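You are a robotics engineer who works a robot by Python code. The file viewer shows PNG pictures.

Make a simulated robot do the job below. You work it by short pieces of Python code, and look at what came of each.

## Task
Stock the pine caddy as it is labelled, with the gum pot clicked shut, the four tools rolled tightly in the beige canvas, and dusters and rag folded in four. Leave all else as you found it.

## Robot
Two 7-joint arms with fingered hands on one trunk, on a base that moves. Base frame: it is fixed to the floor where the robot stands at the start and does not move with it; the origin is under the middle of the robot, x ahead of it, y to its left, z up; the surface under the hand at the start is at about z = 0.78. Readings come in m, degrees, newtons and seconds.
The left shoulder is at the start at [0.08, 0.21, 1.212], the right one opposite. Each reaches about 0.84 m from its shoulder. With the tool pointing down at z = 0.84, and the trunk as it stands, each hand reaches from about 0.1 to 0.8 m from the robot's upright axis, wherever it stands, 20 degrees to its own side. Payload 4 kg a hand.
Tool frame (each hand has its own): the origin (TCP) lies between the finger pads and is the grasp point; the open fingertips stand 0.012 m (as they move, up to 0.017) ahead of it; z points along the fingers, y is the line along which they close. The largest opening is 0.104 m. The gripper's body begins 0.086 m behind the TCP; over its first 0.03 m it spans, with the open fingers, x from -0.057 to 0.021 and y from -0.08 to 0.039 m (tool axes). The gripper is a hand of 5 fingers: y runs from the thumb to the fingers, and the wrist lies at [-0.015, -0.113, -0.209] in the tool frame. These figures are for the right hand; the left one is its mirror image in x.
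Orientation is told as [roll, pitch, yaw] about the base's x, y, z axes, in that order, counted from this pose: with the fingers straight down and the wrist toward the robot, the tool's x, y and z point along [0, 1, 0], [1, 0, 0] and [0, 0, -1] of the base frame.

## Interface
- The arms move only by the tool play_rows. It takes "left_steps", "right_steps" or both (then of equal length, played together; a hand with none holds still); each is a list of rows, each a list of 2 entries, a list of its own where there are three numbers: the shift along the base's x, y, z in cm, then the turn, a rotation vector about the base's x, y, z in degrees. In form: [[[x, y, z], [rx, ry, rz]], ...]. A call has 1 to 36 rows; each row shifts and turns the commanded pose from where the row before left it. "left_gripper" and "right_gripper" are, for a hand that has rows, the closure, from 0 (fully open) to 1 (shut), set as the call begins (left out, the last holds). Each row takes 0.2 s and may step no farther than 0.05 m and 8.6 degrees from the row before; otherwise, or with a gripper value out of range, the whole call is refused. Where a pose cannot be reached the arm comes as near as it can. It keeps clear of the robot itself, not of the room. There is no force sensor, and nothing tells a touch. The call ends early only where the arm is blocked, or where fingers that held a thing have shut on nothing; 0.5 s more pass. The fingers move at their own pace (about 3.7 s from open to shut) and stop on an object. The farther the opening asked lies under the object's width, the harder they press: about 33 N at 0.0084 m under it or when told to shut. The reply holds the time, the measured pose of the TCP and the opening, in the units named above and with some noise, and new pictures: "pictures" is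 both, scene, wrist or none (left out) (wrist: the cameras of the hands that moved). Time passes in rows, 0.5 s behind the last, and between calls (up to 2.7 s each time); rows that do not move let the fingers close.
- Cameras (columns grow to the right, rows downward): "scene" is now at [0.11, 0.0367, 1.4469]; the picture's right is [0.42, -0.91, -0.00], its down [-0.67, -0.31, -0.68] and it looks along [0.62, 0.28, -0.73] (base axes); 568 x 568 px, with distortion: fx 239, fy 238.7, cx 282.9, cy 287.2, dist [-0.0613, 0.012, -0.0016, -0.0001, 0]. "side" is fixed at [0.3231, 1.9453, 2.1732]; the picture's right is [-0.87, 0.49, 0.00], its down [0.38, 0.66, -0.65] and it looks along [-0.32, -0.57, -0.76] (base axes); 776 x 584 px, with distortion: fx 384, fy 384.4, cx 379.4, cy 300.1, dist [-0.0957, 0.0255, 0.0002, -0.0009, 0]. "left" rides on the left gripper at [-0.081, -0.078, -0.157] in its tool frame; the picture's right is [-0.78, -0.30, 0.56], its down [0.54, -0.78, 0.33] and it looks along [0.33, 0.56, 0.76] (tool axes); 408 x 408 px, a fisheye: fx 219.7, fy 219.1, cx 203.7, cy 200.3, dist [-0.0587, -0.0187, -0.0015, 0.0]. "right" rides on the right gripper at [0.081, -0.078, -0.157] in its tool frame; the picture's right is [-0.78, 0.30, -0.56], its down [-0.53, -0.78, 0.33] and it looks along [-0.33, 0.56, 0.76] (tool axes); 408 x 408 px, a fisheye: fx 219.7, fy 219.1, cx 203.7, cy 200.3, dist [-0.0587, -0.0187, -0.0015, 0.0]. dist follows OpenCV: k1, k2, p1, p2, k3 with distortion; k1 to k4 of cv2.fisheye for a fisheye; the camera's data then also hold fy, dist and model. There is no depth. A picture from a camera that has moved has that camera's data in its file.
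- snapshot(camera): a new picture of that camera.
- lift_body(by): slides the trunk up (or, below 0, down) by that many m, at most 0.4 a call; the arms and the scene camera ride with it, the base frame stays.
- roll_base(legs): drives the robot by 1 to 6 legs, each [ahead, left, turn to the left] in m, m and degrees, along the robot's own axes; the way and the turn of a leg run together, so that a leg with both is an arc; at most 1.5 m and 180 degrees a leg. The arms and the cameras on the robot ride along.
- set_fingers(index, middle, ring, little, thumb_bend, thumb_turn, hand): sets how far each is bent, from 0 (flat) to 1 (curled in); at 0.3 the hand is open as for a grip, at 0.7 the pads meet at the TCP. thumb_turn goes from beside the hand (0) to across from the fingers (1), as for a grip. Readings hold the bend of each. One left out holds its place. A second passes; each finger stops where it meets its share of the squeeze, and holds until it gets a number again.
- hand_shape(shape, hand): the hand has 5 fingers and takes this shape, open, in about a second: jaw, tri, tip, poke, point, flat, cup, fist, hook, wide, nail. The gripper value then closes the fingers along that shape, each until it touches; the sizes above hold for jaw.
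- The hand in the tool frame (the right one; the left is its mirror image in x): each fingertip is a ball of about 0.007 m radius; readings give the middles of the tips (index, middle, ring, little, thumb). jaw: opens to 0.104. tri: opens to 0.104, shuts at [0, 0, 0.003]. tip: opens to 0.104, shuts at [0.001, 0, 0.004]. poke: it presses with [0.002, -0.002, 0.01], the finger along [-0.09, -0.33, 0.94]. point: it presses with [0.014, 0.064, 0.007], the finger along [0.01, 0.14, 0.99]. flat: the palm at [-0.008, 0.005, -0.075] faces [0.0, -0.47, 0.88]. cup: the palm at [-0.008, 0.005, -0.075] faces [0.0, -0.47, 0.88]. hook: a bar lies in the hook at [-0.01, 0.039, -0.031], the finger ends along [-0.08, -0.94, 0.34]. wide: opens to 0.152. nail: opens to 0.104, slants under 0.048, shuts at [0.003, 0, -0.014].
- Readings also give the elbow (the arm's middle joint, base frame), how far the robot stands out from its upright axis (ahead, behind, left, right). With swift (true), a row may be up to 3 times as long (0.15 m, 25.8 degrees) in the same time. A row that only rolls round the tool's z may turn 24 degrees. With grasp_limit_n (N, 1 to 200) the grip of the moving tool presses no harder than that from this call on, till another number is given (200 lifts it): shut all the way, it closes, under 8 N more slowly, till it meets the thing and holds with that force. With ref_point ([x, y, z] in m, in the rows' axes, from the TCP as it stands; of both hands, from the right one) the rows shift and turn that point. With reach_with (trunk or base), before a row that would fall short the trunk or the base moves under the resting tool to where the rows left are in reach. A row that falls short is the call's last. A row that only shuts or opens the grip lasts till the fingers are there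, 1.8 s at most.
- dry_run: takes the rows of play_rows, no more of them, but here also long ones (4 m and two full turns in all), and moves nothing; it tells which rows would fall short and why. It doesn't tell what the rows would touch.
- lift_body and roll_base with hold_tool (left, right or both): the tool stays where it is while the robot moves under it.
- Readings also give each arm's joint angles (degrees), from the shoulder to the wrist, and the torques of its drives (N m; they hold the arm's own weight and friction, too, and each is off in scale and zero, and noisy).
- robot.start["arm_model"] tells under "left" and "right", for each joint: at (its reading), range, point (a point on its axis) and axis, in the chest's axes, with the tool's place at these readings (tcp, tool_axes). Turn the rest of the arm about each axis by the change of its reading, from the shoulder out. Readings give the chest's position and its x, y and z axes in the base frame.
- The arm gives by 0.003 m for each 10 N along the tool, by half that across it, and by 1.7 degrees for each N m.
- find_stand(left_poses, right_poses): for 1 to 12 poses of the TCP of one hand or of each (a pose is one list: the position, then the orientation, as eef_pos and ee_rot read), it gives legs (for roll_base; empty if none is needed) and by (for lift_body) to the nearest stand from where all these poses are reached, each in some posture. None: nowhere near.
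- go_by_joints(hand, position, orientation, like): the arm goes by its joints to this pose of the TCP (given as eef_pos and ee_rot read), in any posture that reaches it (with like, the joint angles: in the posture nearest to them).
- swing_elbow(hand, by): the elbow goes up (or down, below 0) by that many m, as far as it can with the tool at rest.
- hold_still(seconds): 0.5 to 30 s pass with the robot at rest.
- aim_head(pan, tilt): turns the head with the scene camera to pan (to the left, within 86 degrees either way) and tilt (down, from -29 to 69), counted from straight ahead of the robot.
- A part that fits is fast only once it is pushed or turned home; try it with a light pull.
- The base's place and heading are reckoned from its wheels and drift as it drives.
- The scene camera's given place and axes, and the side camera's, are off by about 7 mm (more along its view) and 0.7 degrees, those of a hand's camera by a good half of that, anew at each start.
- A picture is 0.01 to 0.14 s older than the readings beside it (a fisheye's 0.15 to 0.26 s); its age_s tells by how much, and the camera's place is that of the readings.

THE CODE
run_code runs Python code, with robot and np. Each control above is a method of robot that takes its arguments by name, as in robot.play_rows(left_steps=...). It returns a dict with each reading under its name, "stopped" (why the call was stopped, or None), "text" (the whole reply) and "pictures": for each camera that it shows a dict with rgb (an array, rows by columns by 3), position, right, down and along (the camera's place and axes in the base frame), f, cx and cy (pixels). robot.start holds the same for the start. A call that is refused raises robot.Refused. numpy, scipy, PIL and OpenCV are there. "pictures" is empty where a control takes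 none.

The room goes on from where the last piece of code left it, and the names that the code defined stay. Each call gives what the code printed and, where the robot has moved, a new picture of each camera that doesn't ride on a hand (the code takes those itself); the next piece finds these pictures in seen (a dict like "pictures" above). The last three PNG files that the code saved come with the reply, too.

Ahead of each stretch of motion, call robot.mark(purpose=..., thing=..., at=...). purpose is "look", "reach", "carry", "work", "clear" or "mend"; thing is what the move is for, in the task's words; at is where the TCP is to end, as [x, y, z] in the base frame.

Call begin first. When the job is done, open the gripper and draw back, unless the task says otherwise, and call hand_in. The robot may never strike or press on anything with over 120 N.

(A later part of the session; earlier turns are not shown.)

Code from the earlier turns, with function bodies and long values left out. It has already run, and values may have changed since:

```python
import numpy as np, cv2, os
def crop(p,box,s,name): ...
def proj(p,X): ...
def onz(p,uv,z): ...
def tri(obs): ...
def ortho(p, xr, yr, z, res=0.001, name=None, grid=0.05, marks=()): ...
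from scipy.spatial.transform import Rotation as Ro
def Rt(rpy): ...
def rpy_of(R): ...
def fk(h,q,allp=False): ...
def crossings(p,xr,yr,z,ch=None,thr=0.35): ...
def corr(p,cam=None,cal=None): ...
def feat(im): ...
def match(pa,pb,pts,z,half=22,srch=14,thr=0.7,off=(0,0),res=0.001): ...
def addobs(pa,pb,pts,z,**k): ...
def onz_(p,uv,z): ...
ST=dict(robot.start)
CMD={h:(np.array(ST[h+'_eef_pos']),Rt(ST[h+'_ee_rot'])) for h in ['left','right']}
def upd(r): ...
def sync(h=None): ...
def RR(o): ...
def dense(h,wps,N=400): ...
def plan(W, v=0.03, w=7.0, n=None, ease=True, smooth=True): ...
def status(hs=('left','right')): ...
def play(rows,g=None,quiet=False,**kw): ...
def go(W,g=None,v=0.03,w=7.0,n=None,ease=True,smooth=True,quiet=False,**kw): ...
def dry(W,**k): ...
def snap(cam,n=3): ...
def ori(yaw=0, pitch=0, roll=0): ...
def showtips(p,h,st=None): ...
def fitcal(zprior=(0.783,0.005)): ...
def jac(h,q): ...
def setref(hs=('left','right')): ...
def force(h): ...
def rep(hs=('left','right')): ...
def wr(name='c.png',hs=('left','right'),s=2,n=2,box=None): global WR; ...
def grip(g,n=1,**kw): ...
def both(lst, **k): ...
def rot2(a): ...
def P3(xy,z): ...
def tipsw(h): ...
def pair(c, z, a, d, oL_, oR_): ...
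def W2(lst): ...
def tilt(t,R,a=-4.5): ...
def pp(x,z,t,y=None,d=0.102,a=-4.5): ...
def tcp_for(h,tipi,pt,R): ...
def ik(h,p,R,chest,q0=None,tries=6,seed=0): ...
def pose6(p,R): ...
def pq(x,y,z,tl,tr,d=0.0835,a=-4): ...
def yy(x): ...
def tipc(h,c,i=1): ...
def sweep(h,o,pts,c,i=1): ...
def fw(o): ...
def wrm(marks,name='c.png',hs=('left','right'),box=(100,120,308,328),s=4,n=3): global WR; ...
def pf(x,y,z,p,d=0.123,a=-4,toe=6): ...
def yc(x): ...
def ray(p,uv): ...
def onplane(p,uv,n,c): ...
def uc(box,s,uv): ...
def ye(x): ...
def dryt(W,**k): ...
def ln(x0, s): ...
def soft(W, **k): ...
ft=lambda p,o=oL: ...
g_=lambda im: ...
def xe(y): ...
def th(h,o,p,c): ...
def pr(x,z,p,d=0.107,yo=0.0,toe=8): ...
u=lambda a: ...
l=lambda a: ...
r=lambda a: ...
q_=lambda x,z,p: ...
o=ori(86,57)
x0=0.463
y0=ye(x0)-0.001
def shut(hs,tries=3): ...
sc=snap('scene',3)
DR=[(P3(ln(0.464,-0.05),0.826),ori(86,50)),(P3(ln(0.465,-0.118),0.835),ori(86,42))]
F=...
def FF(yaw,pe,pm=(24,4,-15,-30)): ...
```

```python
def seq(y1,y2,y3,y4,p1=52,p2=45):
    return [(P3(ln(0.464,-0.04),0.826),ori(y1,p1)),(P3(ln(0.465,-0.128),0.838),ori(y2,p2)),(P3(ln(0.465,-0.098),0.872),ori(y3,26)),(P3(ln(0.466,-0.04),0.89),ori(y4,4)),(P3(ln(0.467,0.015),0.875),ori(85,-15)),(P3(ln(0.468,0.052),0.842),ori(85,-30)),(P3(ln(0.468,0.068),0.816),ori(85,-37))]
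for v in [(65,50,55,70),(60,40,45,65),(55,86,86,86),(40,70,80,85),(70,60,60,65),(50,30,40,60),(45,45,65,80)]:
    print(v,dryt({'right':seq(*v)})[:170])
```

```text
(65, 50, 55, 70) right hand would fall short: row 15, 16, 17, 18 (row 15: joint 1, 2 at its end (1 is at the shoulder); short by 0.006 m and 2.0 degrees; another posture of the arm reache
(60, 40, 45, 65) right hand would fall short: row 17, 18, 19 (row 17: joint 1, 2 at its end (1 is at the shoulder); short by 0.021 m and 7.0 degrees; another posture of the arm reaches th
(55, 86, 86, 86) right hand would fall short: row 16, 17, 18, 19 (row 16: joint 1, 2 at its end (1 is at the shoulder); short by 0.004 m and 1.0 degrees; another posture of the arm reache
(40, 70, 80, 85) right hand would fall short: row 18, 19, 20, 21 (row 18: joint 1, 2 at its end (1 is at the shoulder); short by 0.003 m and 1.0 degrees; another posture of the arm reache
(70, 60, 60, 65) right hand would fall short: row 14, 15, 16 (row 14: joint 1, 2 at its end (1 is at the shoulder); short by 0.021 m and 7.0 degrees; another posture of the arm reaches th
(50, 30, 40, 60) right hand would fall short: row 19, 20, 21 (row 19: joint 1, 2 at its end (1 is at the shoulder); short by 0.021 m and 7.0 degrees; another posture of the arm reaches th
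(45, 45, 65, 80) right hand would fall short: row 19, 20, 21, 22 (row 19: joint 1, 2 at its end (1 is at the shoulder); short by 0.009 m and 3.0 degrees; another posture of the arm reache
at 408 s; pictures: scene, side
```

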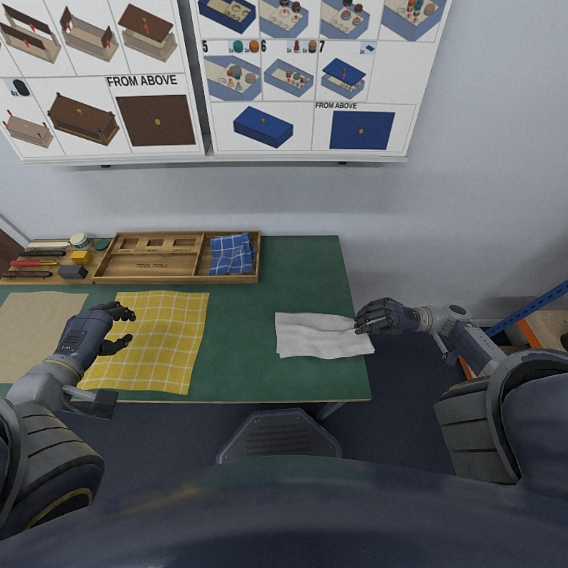

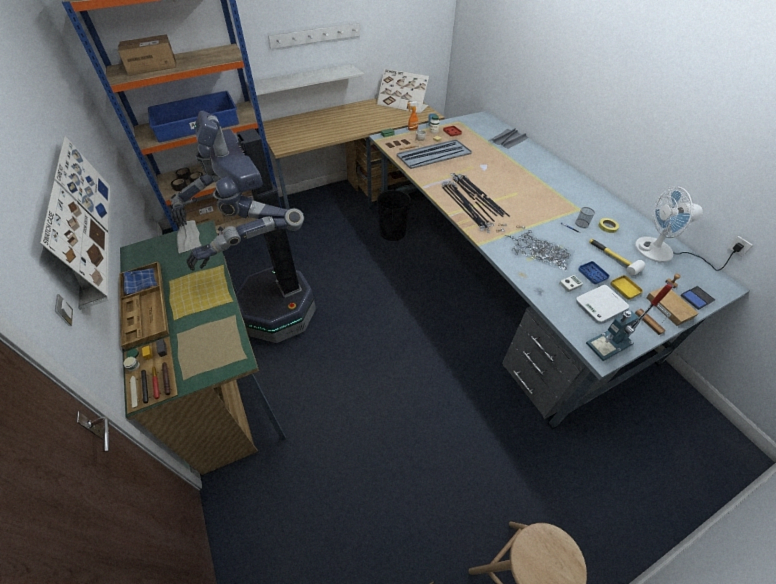

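```python
def chain(h,poses,base,q):
    Rz=Ro.from_euler('z',-base[3],degrees=True).as_matrix(); out=[]; qs=[]
    for p,R in poses:
        e,q=ik(h,Rz@(np.asarray(p)-np.array(base[:3])),Rz@R,(0,0,0),q0=q,tries=1); out.append(float(e)); qs.append(q)
    return out,qs
for hd in (12,20,28):
    out,qs=chain('right',[CMD['right']]+DR+F,(0.115,0.083,1.131,hd),ST['right_joint angles']); print(hd,out,qs[2],qs[-1])
```

```text
12 [0.0, 0.0, 0.0, 0.0, 0.0, 0.0, 0.0, 0.69, 2.59] [-73. -64.  82.  62. -39. 109.  66.] [-105.  -44.   90.  123. -131.  108.  146.]
20 [0.0, 0.0, 0.0, 0.07, 0.0, 0.0, 0.0, 0.0, 0.0] [-62. -64.  83.  60. -41. 113.  65.] [-102.  -62.   82.  124. -118.  100.  160.]
28 [0.0, 0.0, 1.51, 1.62, 0.0, 0.0, 0.0, 0.0, 0.0] [-49. -64.  83.  62. -43. 113.  64.] [ -85.  -60.   80.  129. -120.  101.  156.]
at 408 s; pictures: none, as the robot has not moved
```

```python
robot.mark(purpose='work',thing='rag',at=list(map(float,DR[-1][0])))
go({'right':DR},v=0.022)
sc=snap('scene',4); ortho(sc,(0.30,0.60),(-0.34,0.06),0.783,res=0.0004,name='a.png',grid=0.02)
wr('c.png',hs=('right',),s=2,n=3)
```

```text
right pos [0.4567, -0.2686, 0.8344] rot [0.1, -42.3, 85.8] gap 0.0 err mm [-0.1 -0.  -0.6] q [-88.7, -61.2, 86.2, 62.8, -40.8, 105.2, 70.3] tq [-0.47, -12.11, 3.84, 2.56, 1.08, 0.34, -0.01]
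at 410 s; pictures: scene, side, a.png, c.png
```

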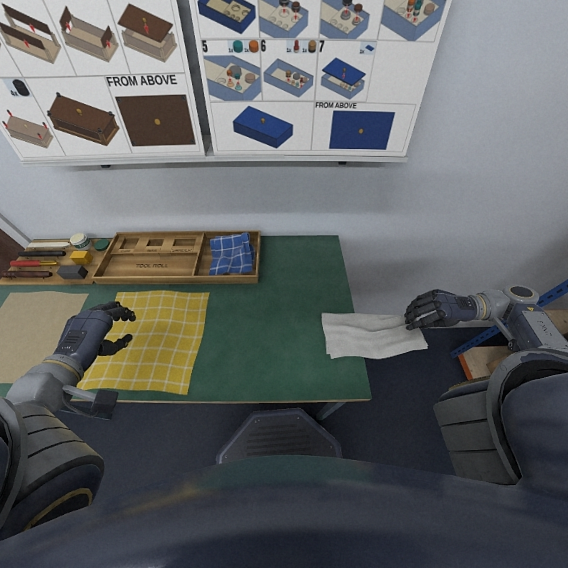

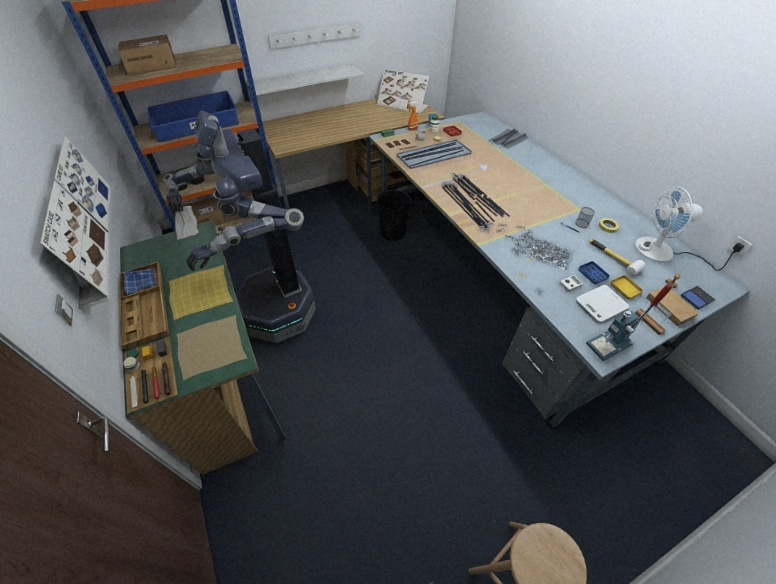

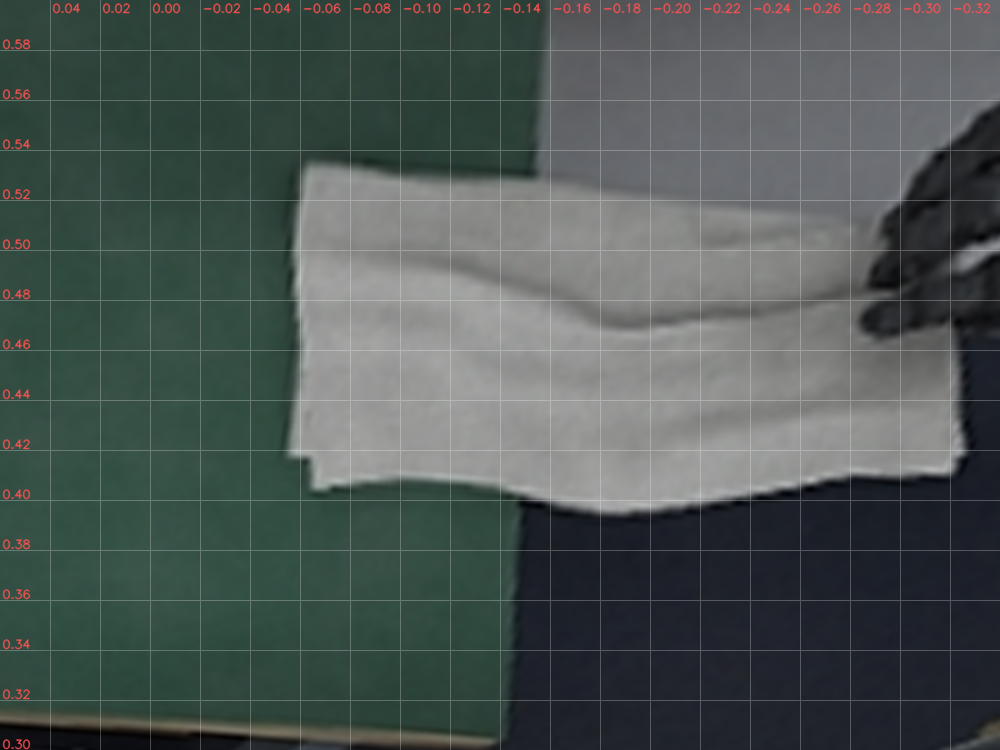

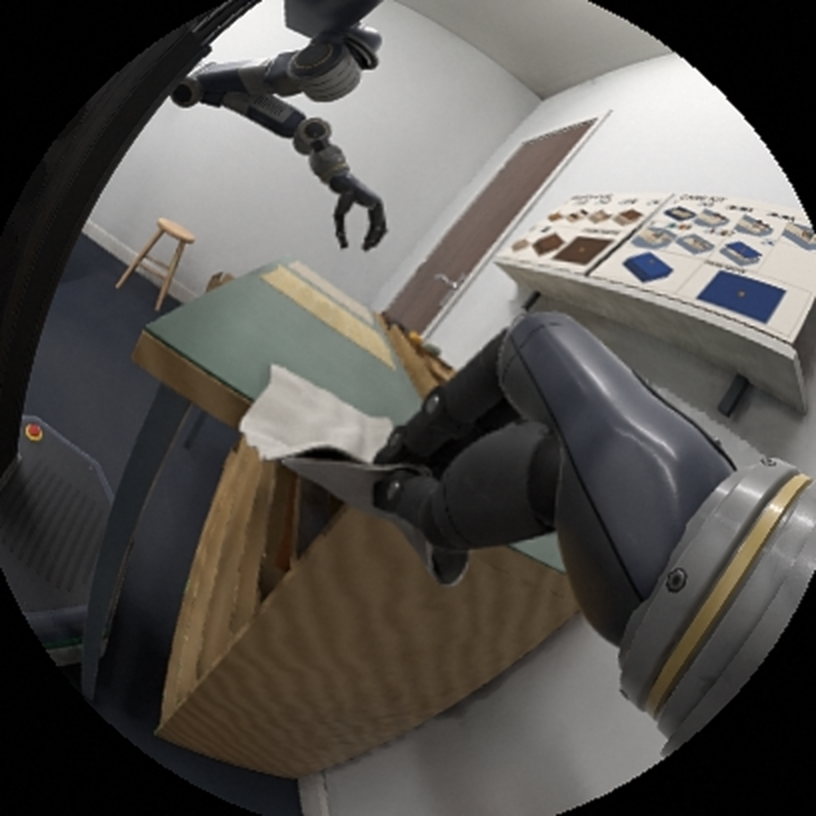

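```python
F1=[(P3(ln(0.465,-0.093),0.868),ori(86,25)),(P3(ln(0.466,-0.04),0.888),ori(86,5))]
F2=[(P3(ln(0.466,0.015),0.873),ori(85,-15)),(P3(ln(0.465,0.052),0.84),ori(85,-30)),(P3(ln(0.464,0.068),0.811),ori(85,-37))]
robot.mark(purpose='work',thing='rag',at=list(map(float,F2[-1][0])))
t=dryt({'right':F1}); print(t)
if t.startswith('every'):
    go({'right':F1},v=0.02,w=5)
    upd(robot.roll_base(legs=[[-0.008,0,24]],hold_tool='right')); print(ST['stopped'],ST['robot x, y, heading']); sync(); status()
    print(dryt({'right':F2}))
    sc=snap('scene',4); ortho(sc,(0.30,0.60),(-0.34,0.06),0.783,res=0.0004,name='a.png',grid=0.02)
```

```text
every row is in reach
right pos [0.4632, -0.19, 0.8878] rot [0.0, -5.2, 85.9] gap 0.0 err mm [-0.   0.9 -0.2] q [-91.9, -60.0, 103.7, 106.0, -75.9, 95.4, 113.3] tq [0.08, -8.77, 3.91, 1.85, 0.92, -0.47, -0.04]
None [0.1141, 0.0768, 24.3]
left pos [0.2971, 0.4856, 0.9119] rot [0.1, -29.8, 18.8] gap 0.0266 err mm [0. 0. 0.] q [-31.6, -66.2, 58.9, 141.0, 65.5, -24.8, -15.3] tq [-0.16, -5.76, 2.62, 4.51, 0.16, 1.21, 0.0]
right pos [0.4614, -0.1921, 0.8875] rot [0.0, -5.0, 85.6] gap 0.0 err mm [0. 0. 0.] q [-50.9, -57.2, 104.1, 109.7, -74.2, 106.6, 104.8] tq [-0.31, -7.97, 3.36, 1.82, 0.75, -0.38, -0.06]
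every row is in reach
at 417 s; pictures: scene, side, a.png
```

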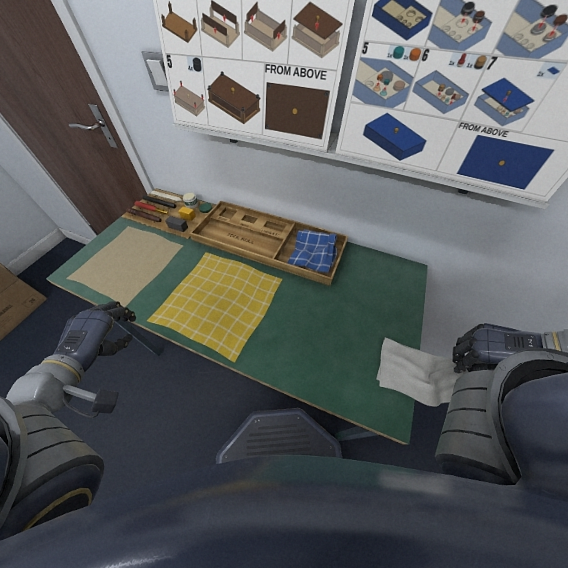

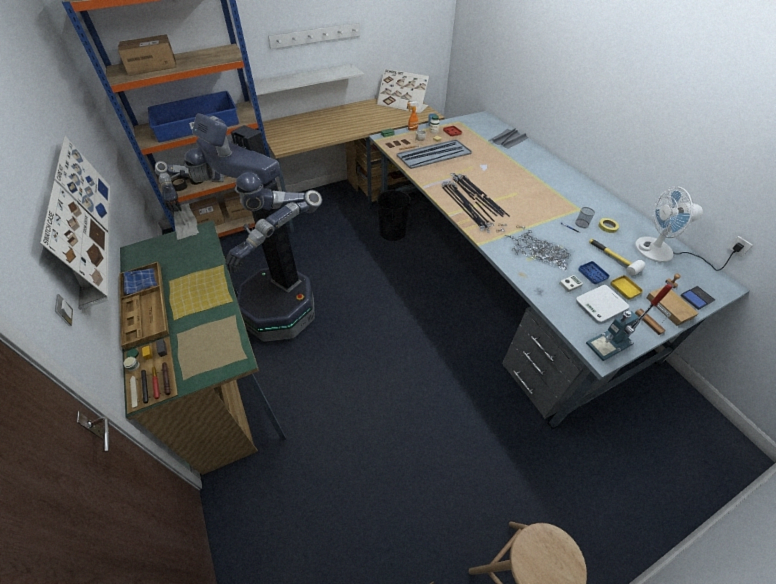

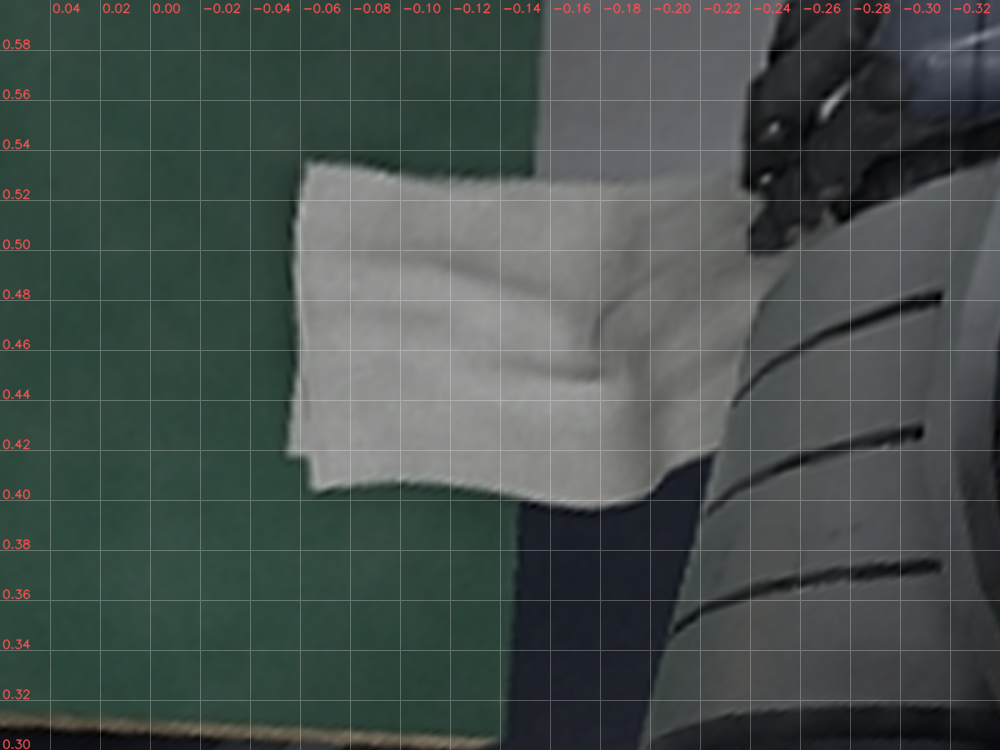

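```python
go({'right':F2},v=0.018,w=5)
WR={h:snap(h,5) for h in ('right',)}; sc=snap('scene',4)
crop(WR['right'],(75,160,255,340),6,'a.png')
ortho(WR['right'],(0.38,0.60),(-0.22,0.0),0.788,res=0.00025,name='c.png',grid=0.02)
```

```text
right pos [0.469, -0.0825, 0.8111] rot [-0.1, 37.1, 84.9] gap 0.0 err mm [0.3 0.5 0.1] q [-92.2, -53.6, 81.8, 127.2, -124.4, 105.6, 156.6] tq [-0.07, -7.15, 2.5, 2.72, -0.05, -0.09, -0.02]
at 420 s; pictures: scene, side, a.png, c.png
```

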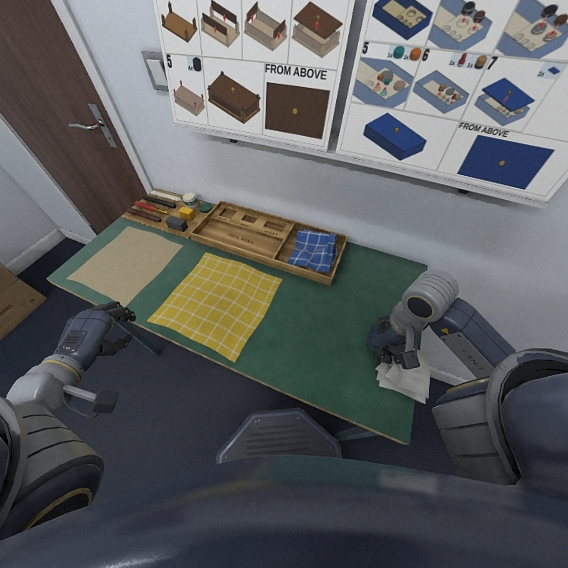

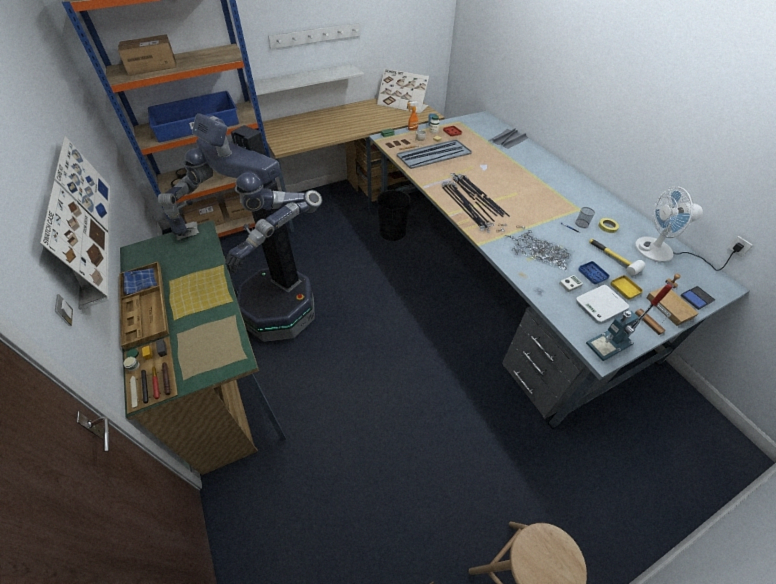

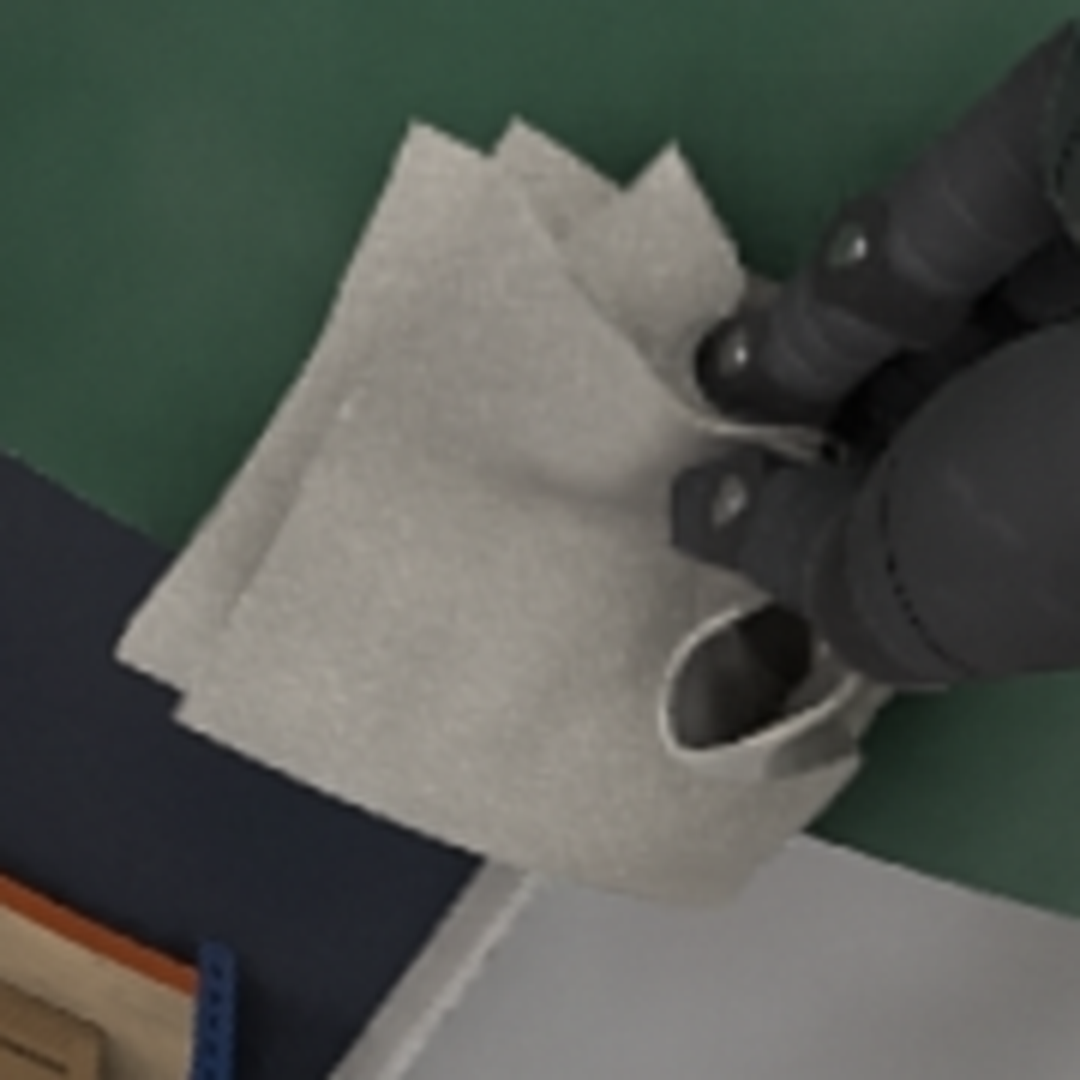

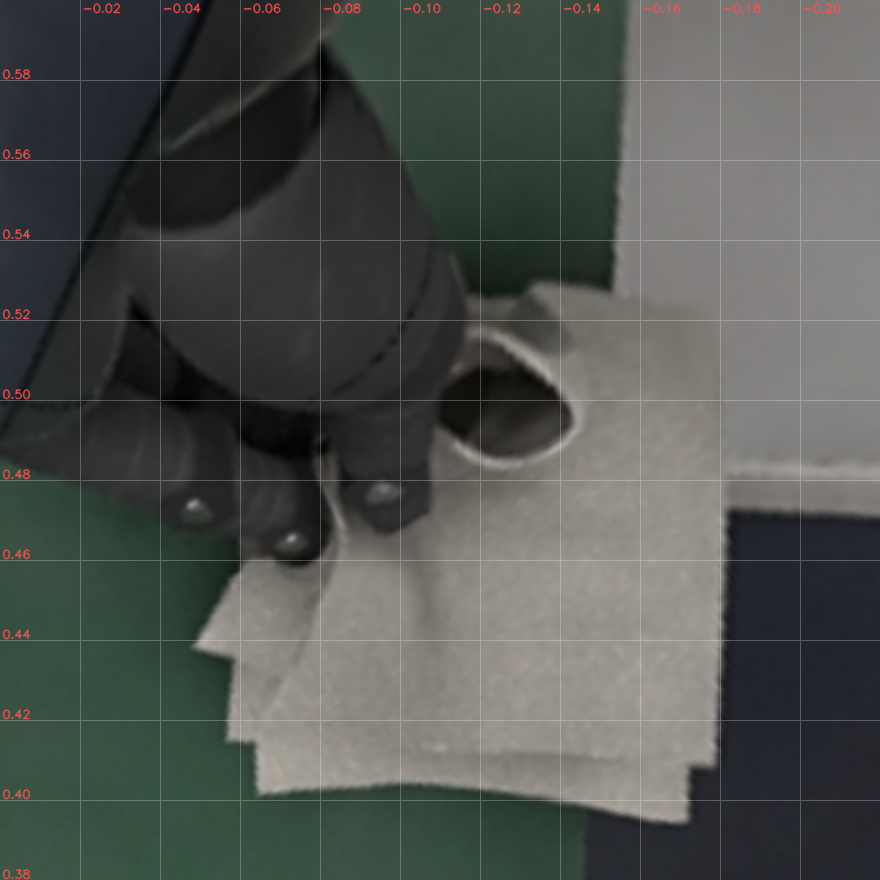

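```python
o=ori(85,-37)
W={'right':[((0.477,-0.066,0.812),o),((0.47,-0.035,0.83),ori(85,-33))]}
t=dryt(W); print(t)
if t.startswith('every'):
    robot.mark(purpose='clear',thing='rag',at=[0.47,-0.035,0.83])
    grip({'right':0.78})
    go(W,v=0.012)
    WR={h:snap(h,5) for h in ('right',)}; sc=snap('scene',5)
    crop(WR['right'],(55,180,255,380),5,'a.png'); crop(sc,(360,325,450,415),11,'b.png')
    ortho(WR['right'],(0.38,0.60),(-0.22,0.0),0.788,res=0.00025,name='c.png',grid=0.02)
```

```text
every row is in reach
right pos [0.4706, -0.0343, 0.8303] rot [0.1, 33.2, 85.0] gap 0.0238 err mm [0.6 0.7 0.3] q [-104.0, -51.9, 90.0, 127.1, -120.9, 108.1, 164.5] tq [0.46, -6.36, 2.57, 2.71, -0.05, -0.28, -0.04]
at 423 s; pictures: scene, side, a.png, b.png, c.png
```

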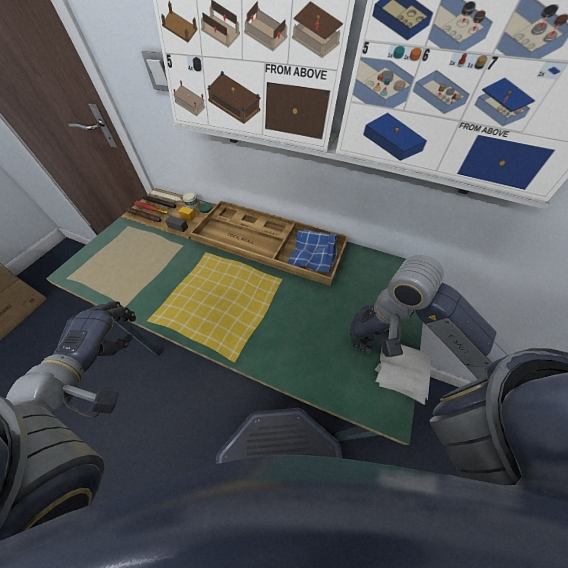

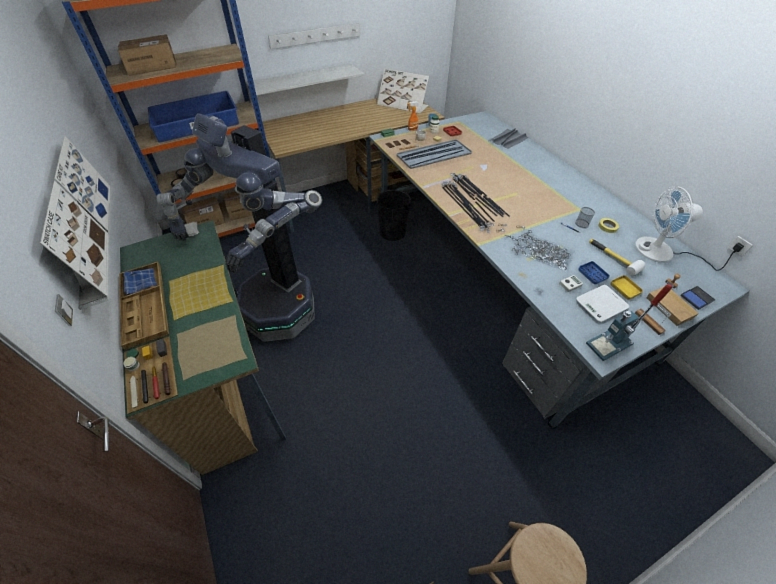

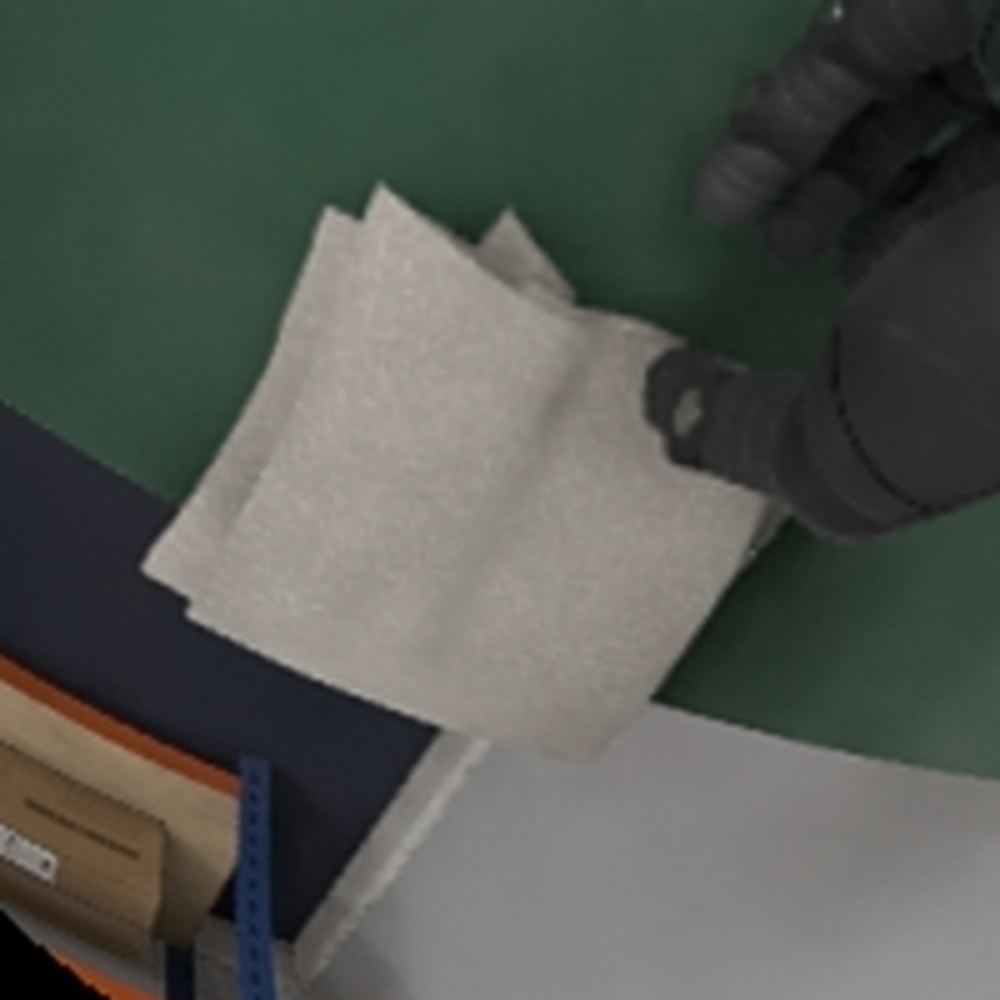

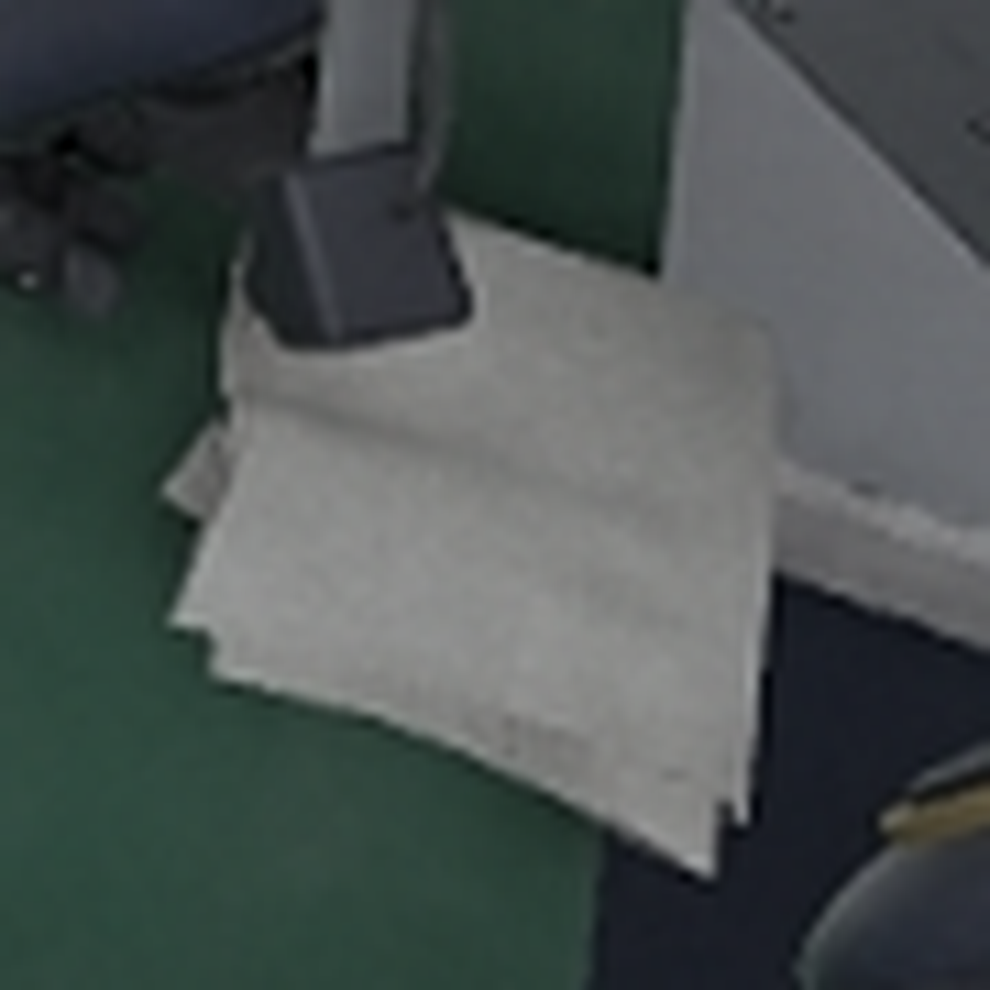

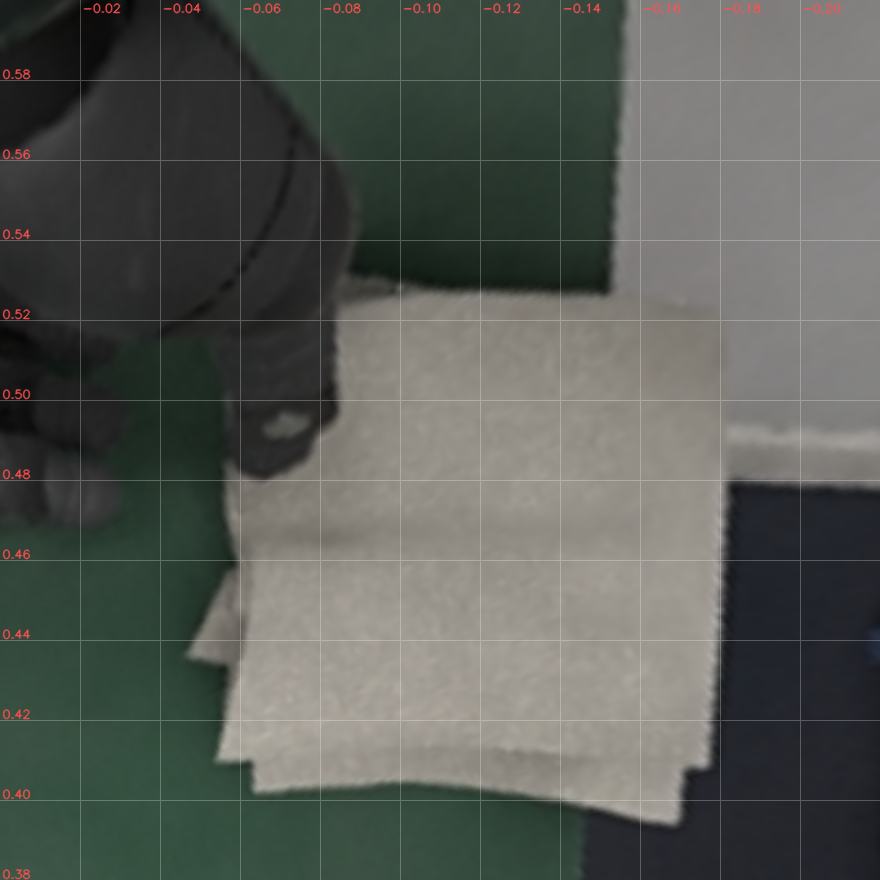

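```python
o=ori(86,52); x0=0.464; y0=ye(x0)
A=[((0.47,-0.07,0.865),ori(85,-18)),((0.468,-0.18,0.86),ori(85,18))]
S1=[th('right',o,p,0.55) for p in [(x0,y0-0.07,0.785),(x0,y0-0.04,0.758),(x0,y0-0.013,0.760),(x0,y0-0.013,0.779)]]
print(dryt({'right':A+S1}))
LFR=[((0.70,0.203,0.935),ori(-4,15)),((0.725,0.202,0.905),ori(-4,8)),((0.762,0.199,0.87),ori(-4,2)),((0.79,0.197,0.84),ori(-4,-3))]
for nm,C in {'b':[((0.48,-0.13,0.88),ori(76,48)),((0.53,-0.05,0.97),ori(50,42)),((0.62,0.10,0.98),ori(15,30)),((0.68,0.20,0.965),ori(-4,20))],
  'a':[((0.48,-0.15,0.86),ori(62,52)),((0.53,-0.11,0.94),ori(20,50)),((0.61,0.05,0.98),ori(5,40)),((0.68,0.20,0.965),ori(-4,22))],
  'c':[((0.49,-0.13,0.89),ori(80,45)),((0.57,-0.03,0.96),ori(65,35)),((0.65,0.12,0.97),ori(35,30)),((0.68,0.20,0.965),ori(-4,22))]}.items():
    print(nm,dryt({'right':A+S1+C+LFR})[:220])
```

```text
every row is in reach
b right hand would fall short: row 22, 23, 24, 25, 26, 27 (row 22: the arm would meet the robot's body; short by 0.03 m and 6.0 degrees; another posture of the arm reaches the last pose; with reach_with the robot looks for
a right hand would fall short: row 25, 26, 27, 28, 29, 30, 31, 32 (row 25: the arm would meet the robot's body; short by 0.016 m and 2.0 degrees; another posture of the arm reaches the last pose; with reach_with the robot 
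c right hand would fall short: row 22, 23, 24, 25, 26, 27, 28, 29, 30, 31, 32 (row 22: joint 1, 7 at its end (1 is at the shoulder); short by 0.017 m and 3.0 degrees; another posture of the arm reaches the last pose; with
at 423 s; pictures: scene, side
```

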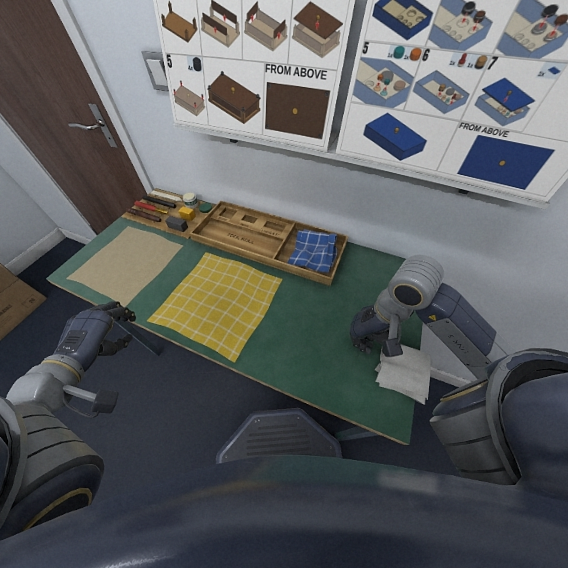

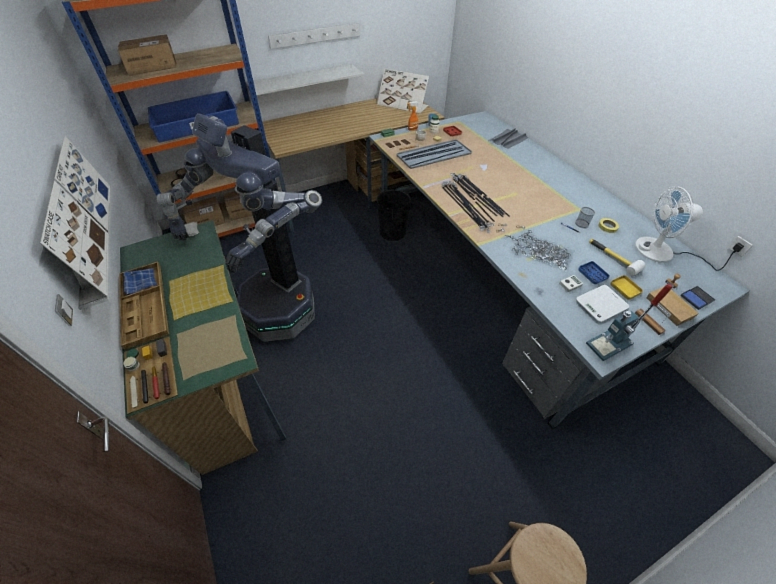

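```python
robot.mark(purpose='reach',thing='rag',at=list(map(float,S1[-1][0])))
go({'right':A+S1[:2]},g={'right':0.55},v=0.03,w=7,quiet=True)
go({'right':S1[2:]},v=0.012)
wrm([tipsw('right')[4]],hs=('right',),box=(90,150,270,310),s=6)
```

```text
right pos [0.466, -0.1475, 0.8051] rot [0.4, -52.0, 85.5] gap 0.0464 err mm [ 0.8 -0.3 -0.1] q [-49.8, -49.6, 76.2, 73.3, -44.5, 104.6, 68.1] tq [-0.19, -7.78, 3.59, 2.87, 1.18, 0.4, -0.09]
at 429 s; pictures: scene, side, c.png
```

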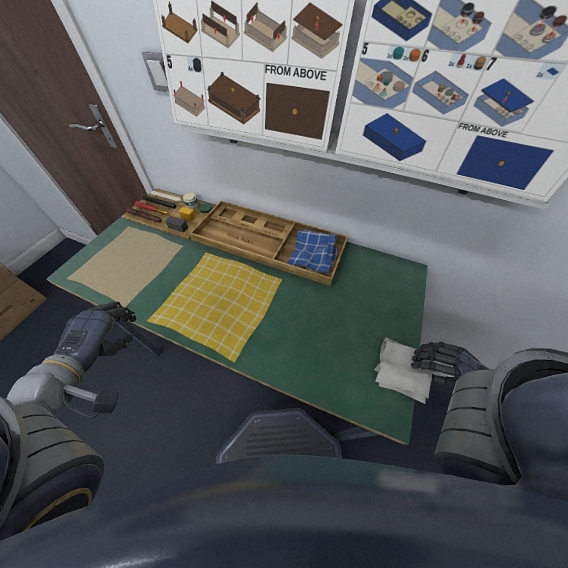

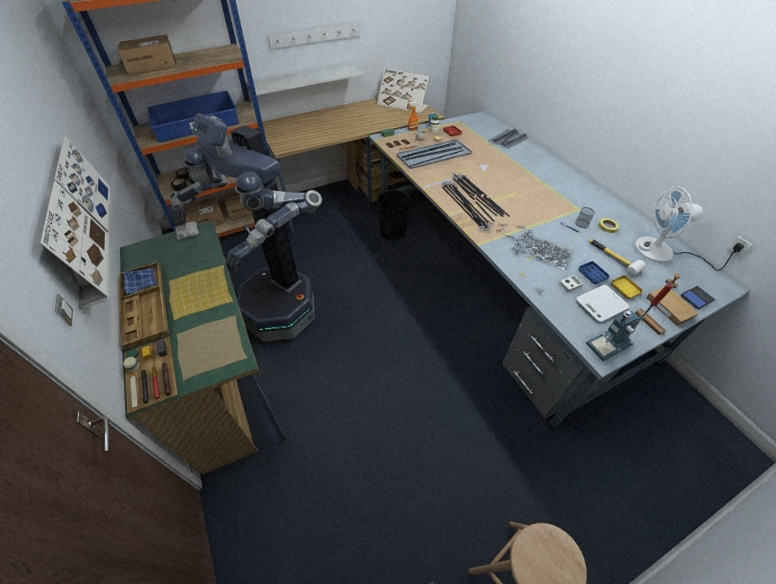

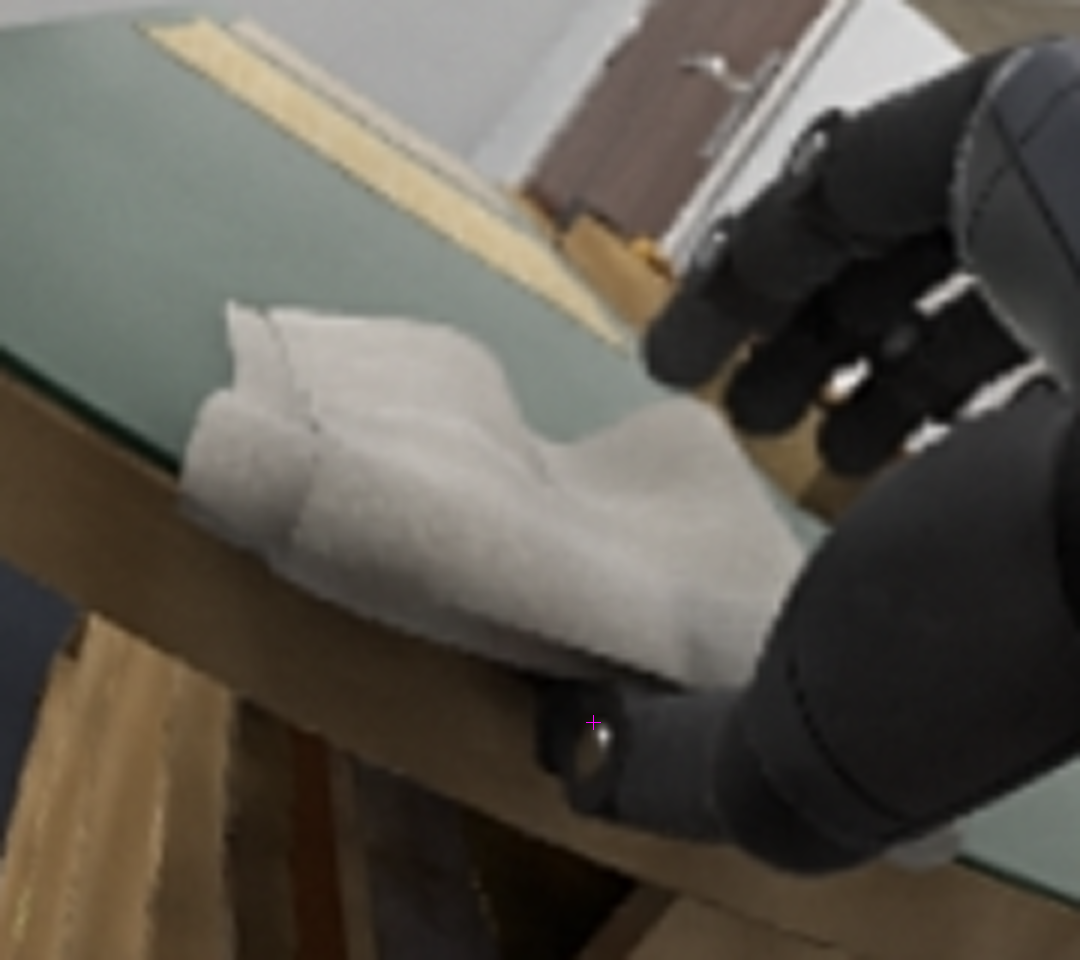

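```python
shut(['right'])
def relw(rel,z,yaw,pitch):
    b=ST['robot x, y, heading']; a=np.radians(b[2]); c,s_=np.cos(a),np.sin(a)
    return (np.array([b[0]+c*rel[0]-s_*rel[1],b[1]+s_*rel[0]+c*rel[1],z]),ori(yaw+b[2],pitch))
E=relw((0.55,-0.207),0.975,-4,25); print(E[0])
for nm,C in {'a':[((0.48,-0.15,0.86),ori(70,52)),((0.55,-0.10,0.95),ori(35,45)),E],'b':[((0.49,-0.14,0.88),ori(72,48)),((0.58,-0.06,0.96),ori(40,38)),E],'c':[((0.49,-0.15,0.87),ori(62,52)),((0.56,-0.13,0.94),ori(20,50)),((0.64,-0.02,0.97),ori(15,40)),E]}.items():
    print(nm,dryt({'right':C})[:200])
wrm([tipsw('right')[4]],hs=('right',),box=(90,150,270,310),s=4)
```

```text
tip gap [0.0156]
[0.70052013 0.1133488  0.975     ]
a right hand would fall short: row 13, 14, 15 (row 13: joint 1, 7 at its end (1 is at the shoulder); short by 0.023 m and 2.0 degrees; another posture of the arm reaches the last pose; with reach_with t
b right hand would fall short: row 10, 11, 12 (row 10: joint 1, 7 at its end (1 is at the shoulder); short by 0.019 m and 2.0 degrees; another posture of the arm reaches the last pose; with reach_with t
c right hand would fall short: row 14, 15, 16 (row 14: joint 5 at its end (1 is at the shoulder); short by 0.04 m and 4.0 degrees; another posture of the arm reaches the last pose; with reach_with the r
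at 433 s; pictures: scene, side, c.png
```

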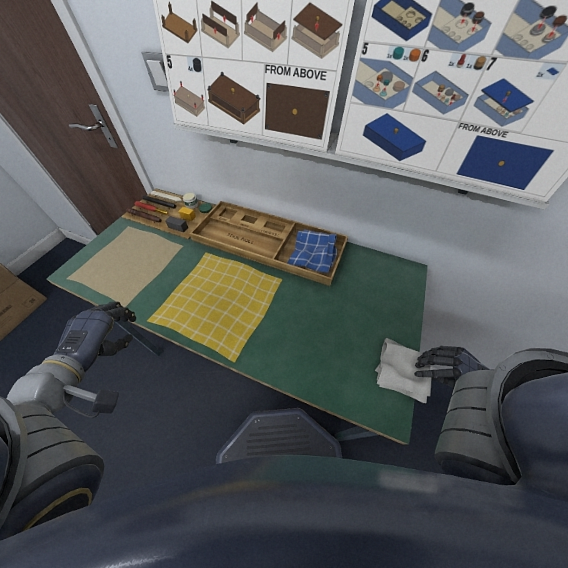

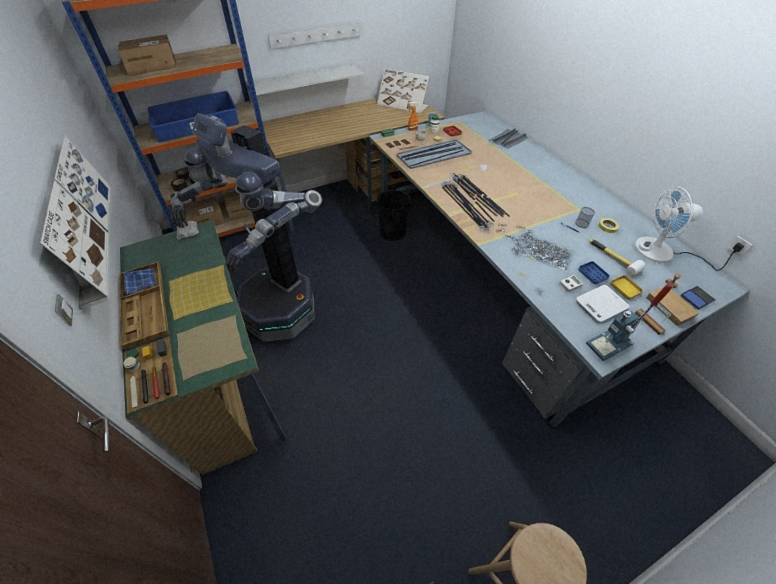

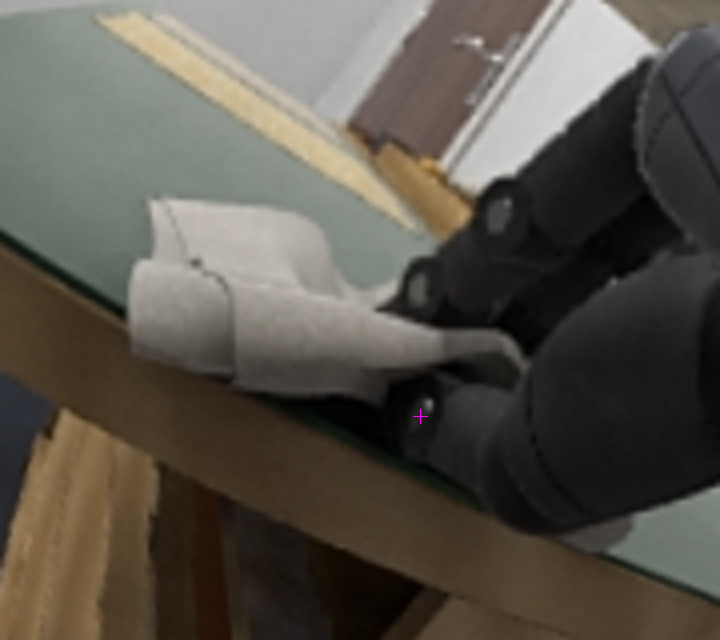

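```python
import itertools
ok=[]
E2=relw((0.72,-0.207),0.90,-4,10)
for rel,z,yaw,pit in [((0.38,-0.33),0.93,0,50),((0.38,-0.33),0.93,-15,50),((0.42,-0.30),0.94,-10,60),((0.36,-0.28),0.94,0,35),((0.45,-0.35),0.93,-20,50),((0.42,-0.25),0.94,-10,65),((0.42,-0.40),0.93,-25,60)]:
    M=relw(rel,z,yaw,pit); C=[((0.475,-0.145,0.87),ori(68,52)),M,E]
    t=dryt({'right':C+[E2]}); print(rel,yaw,pit,np.round(M[0],2),t[:150])
```

```text
(0.38, -0.33) 0 50 [ 0.6  -0.07  0.93] right hand would fall short: row 13, 14, 15, 16, 17, 18, 19 (row 13: joint 1, 2 at its end (1 is at the shoulder); short by 0.004 m and 0.0 degrees; a
(0.38, -0.33) -15 50 [ 0.6  -0.07  0.93] right hand would fall short: row 15, 16, 17, 18, 19, 20, 21 (row 15: joint 1 at its end (1 is at the shoulder); short by 0.013 m and 1.0 degrees; anot
(0.42, -0.3) -10 60 [ 0.62 -0.02  0.94] right hand would fall short: row 14, 15, 16, 17, 18, 19, 20 (row 14: joint 1 at its end (1 is at the shoulder); short by 0.009 m and 2.0 degrees; anot
(0.36, -0.28) 0 35 [ 0.56 -0.03  0.94] right hand would fall short: row 9, 10, 11, 14, 15, 16 (row 9: the arm would meet the robot's body; short by 0.016 m and 3.0 degrees; another posture 
(0.45, -0.35) -20 50 [ 0.67 -0.06  0.93] right hand would fall short: row 17, 18, 19, 20, 21, 22, 23 (row 17: joint 1 at its end (1 is at the shoulder); short by 0.038 m and 6.0 degrees; anot
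(0.42, -0.25) -10 65 [0.6  0.02 0.94] every row is in reach
(0.42, -0.4) -25 60 [ 0.66 -0.12  0.93] right hand would fall short: row 19, 20, 21, 22, 23, 24, 25 (row 19: joint 1 at its end (1 is at the shoulder); short by 0.036 m and 5.0 degrees; anot
at 433 s; pictures: scene, side
```

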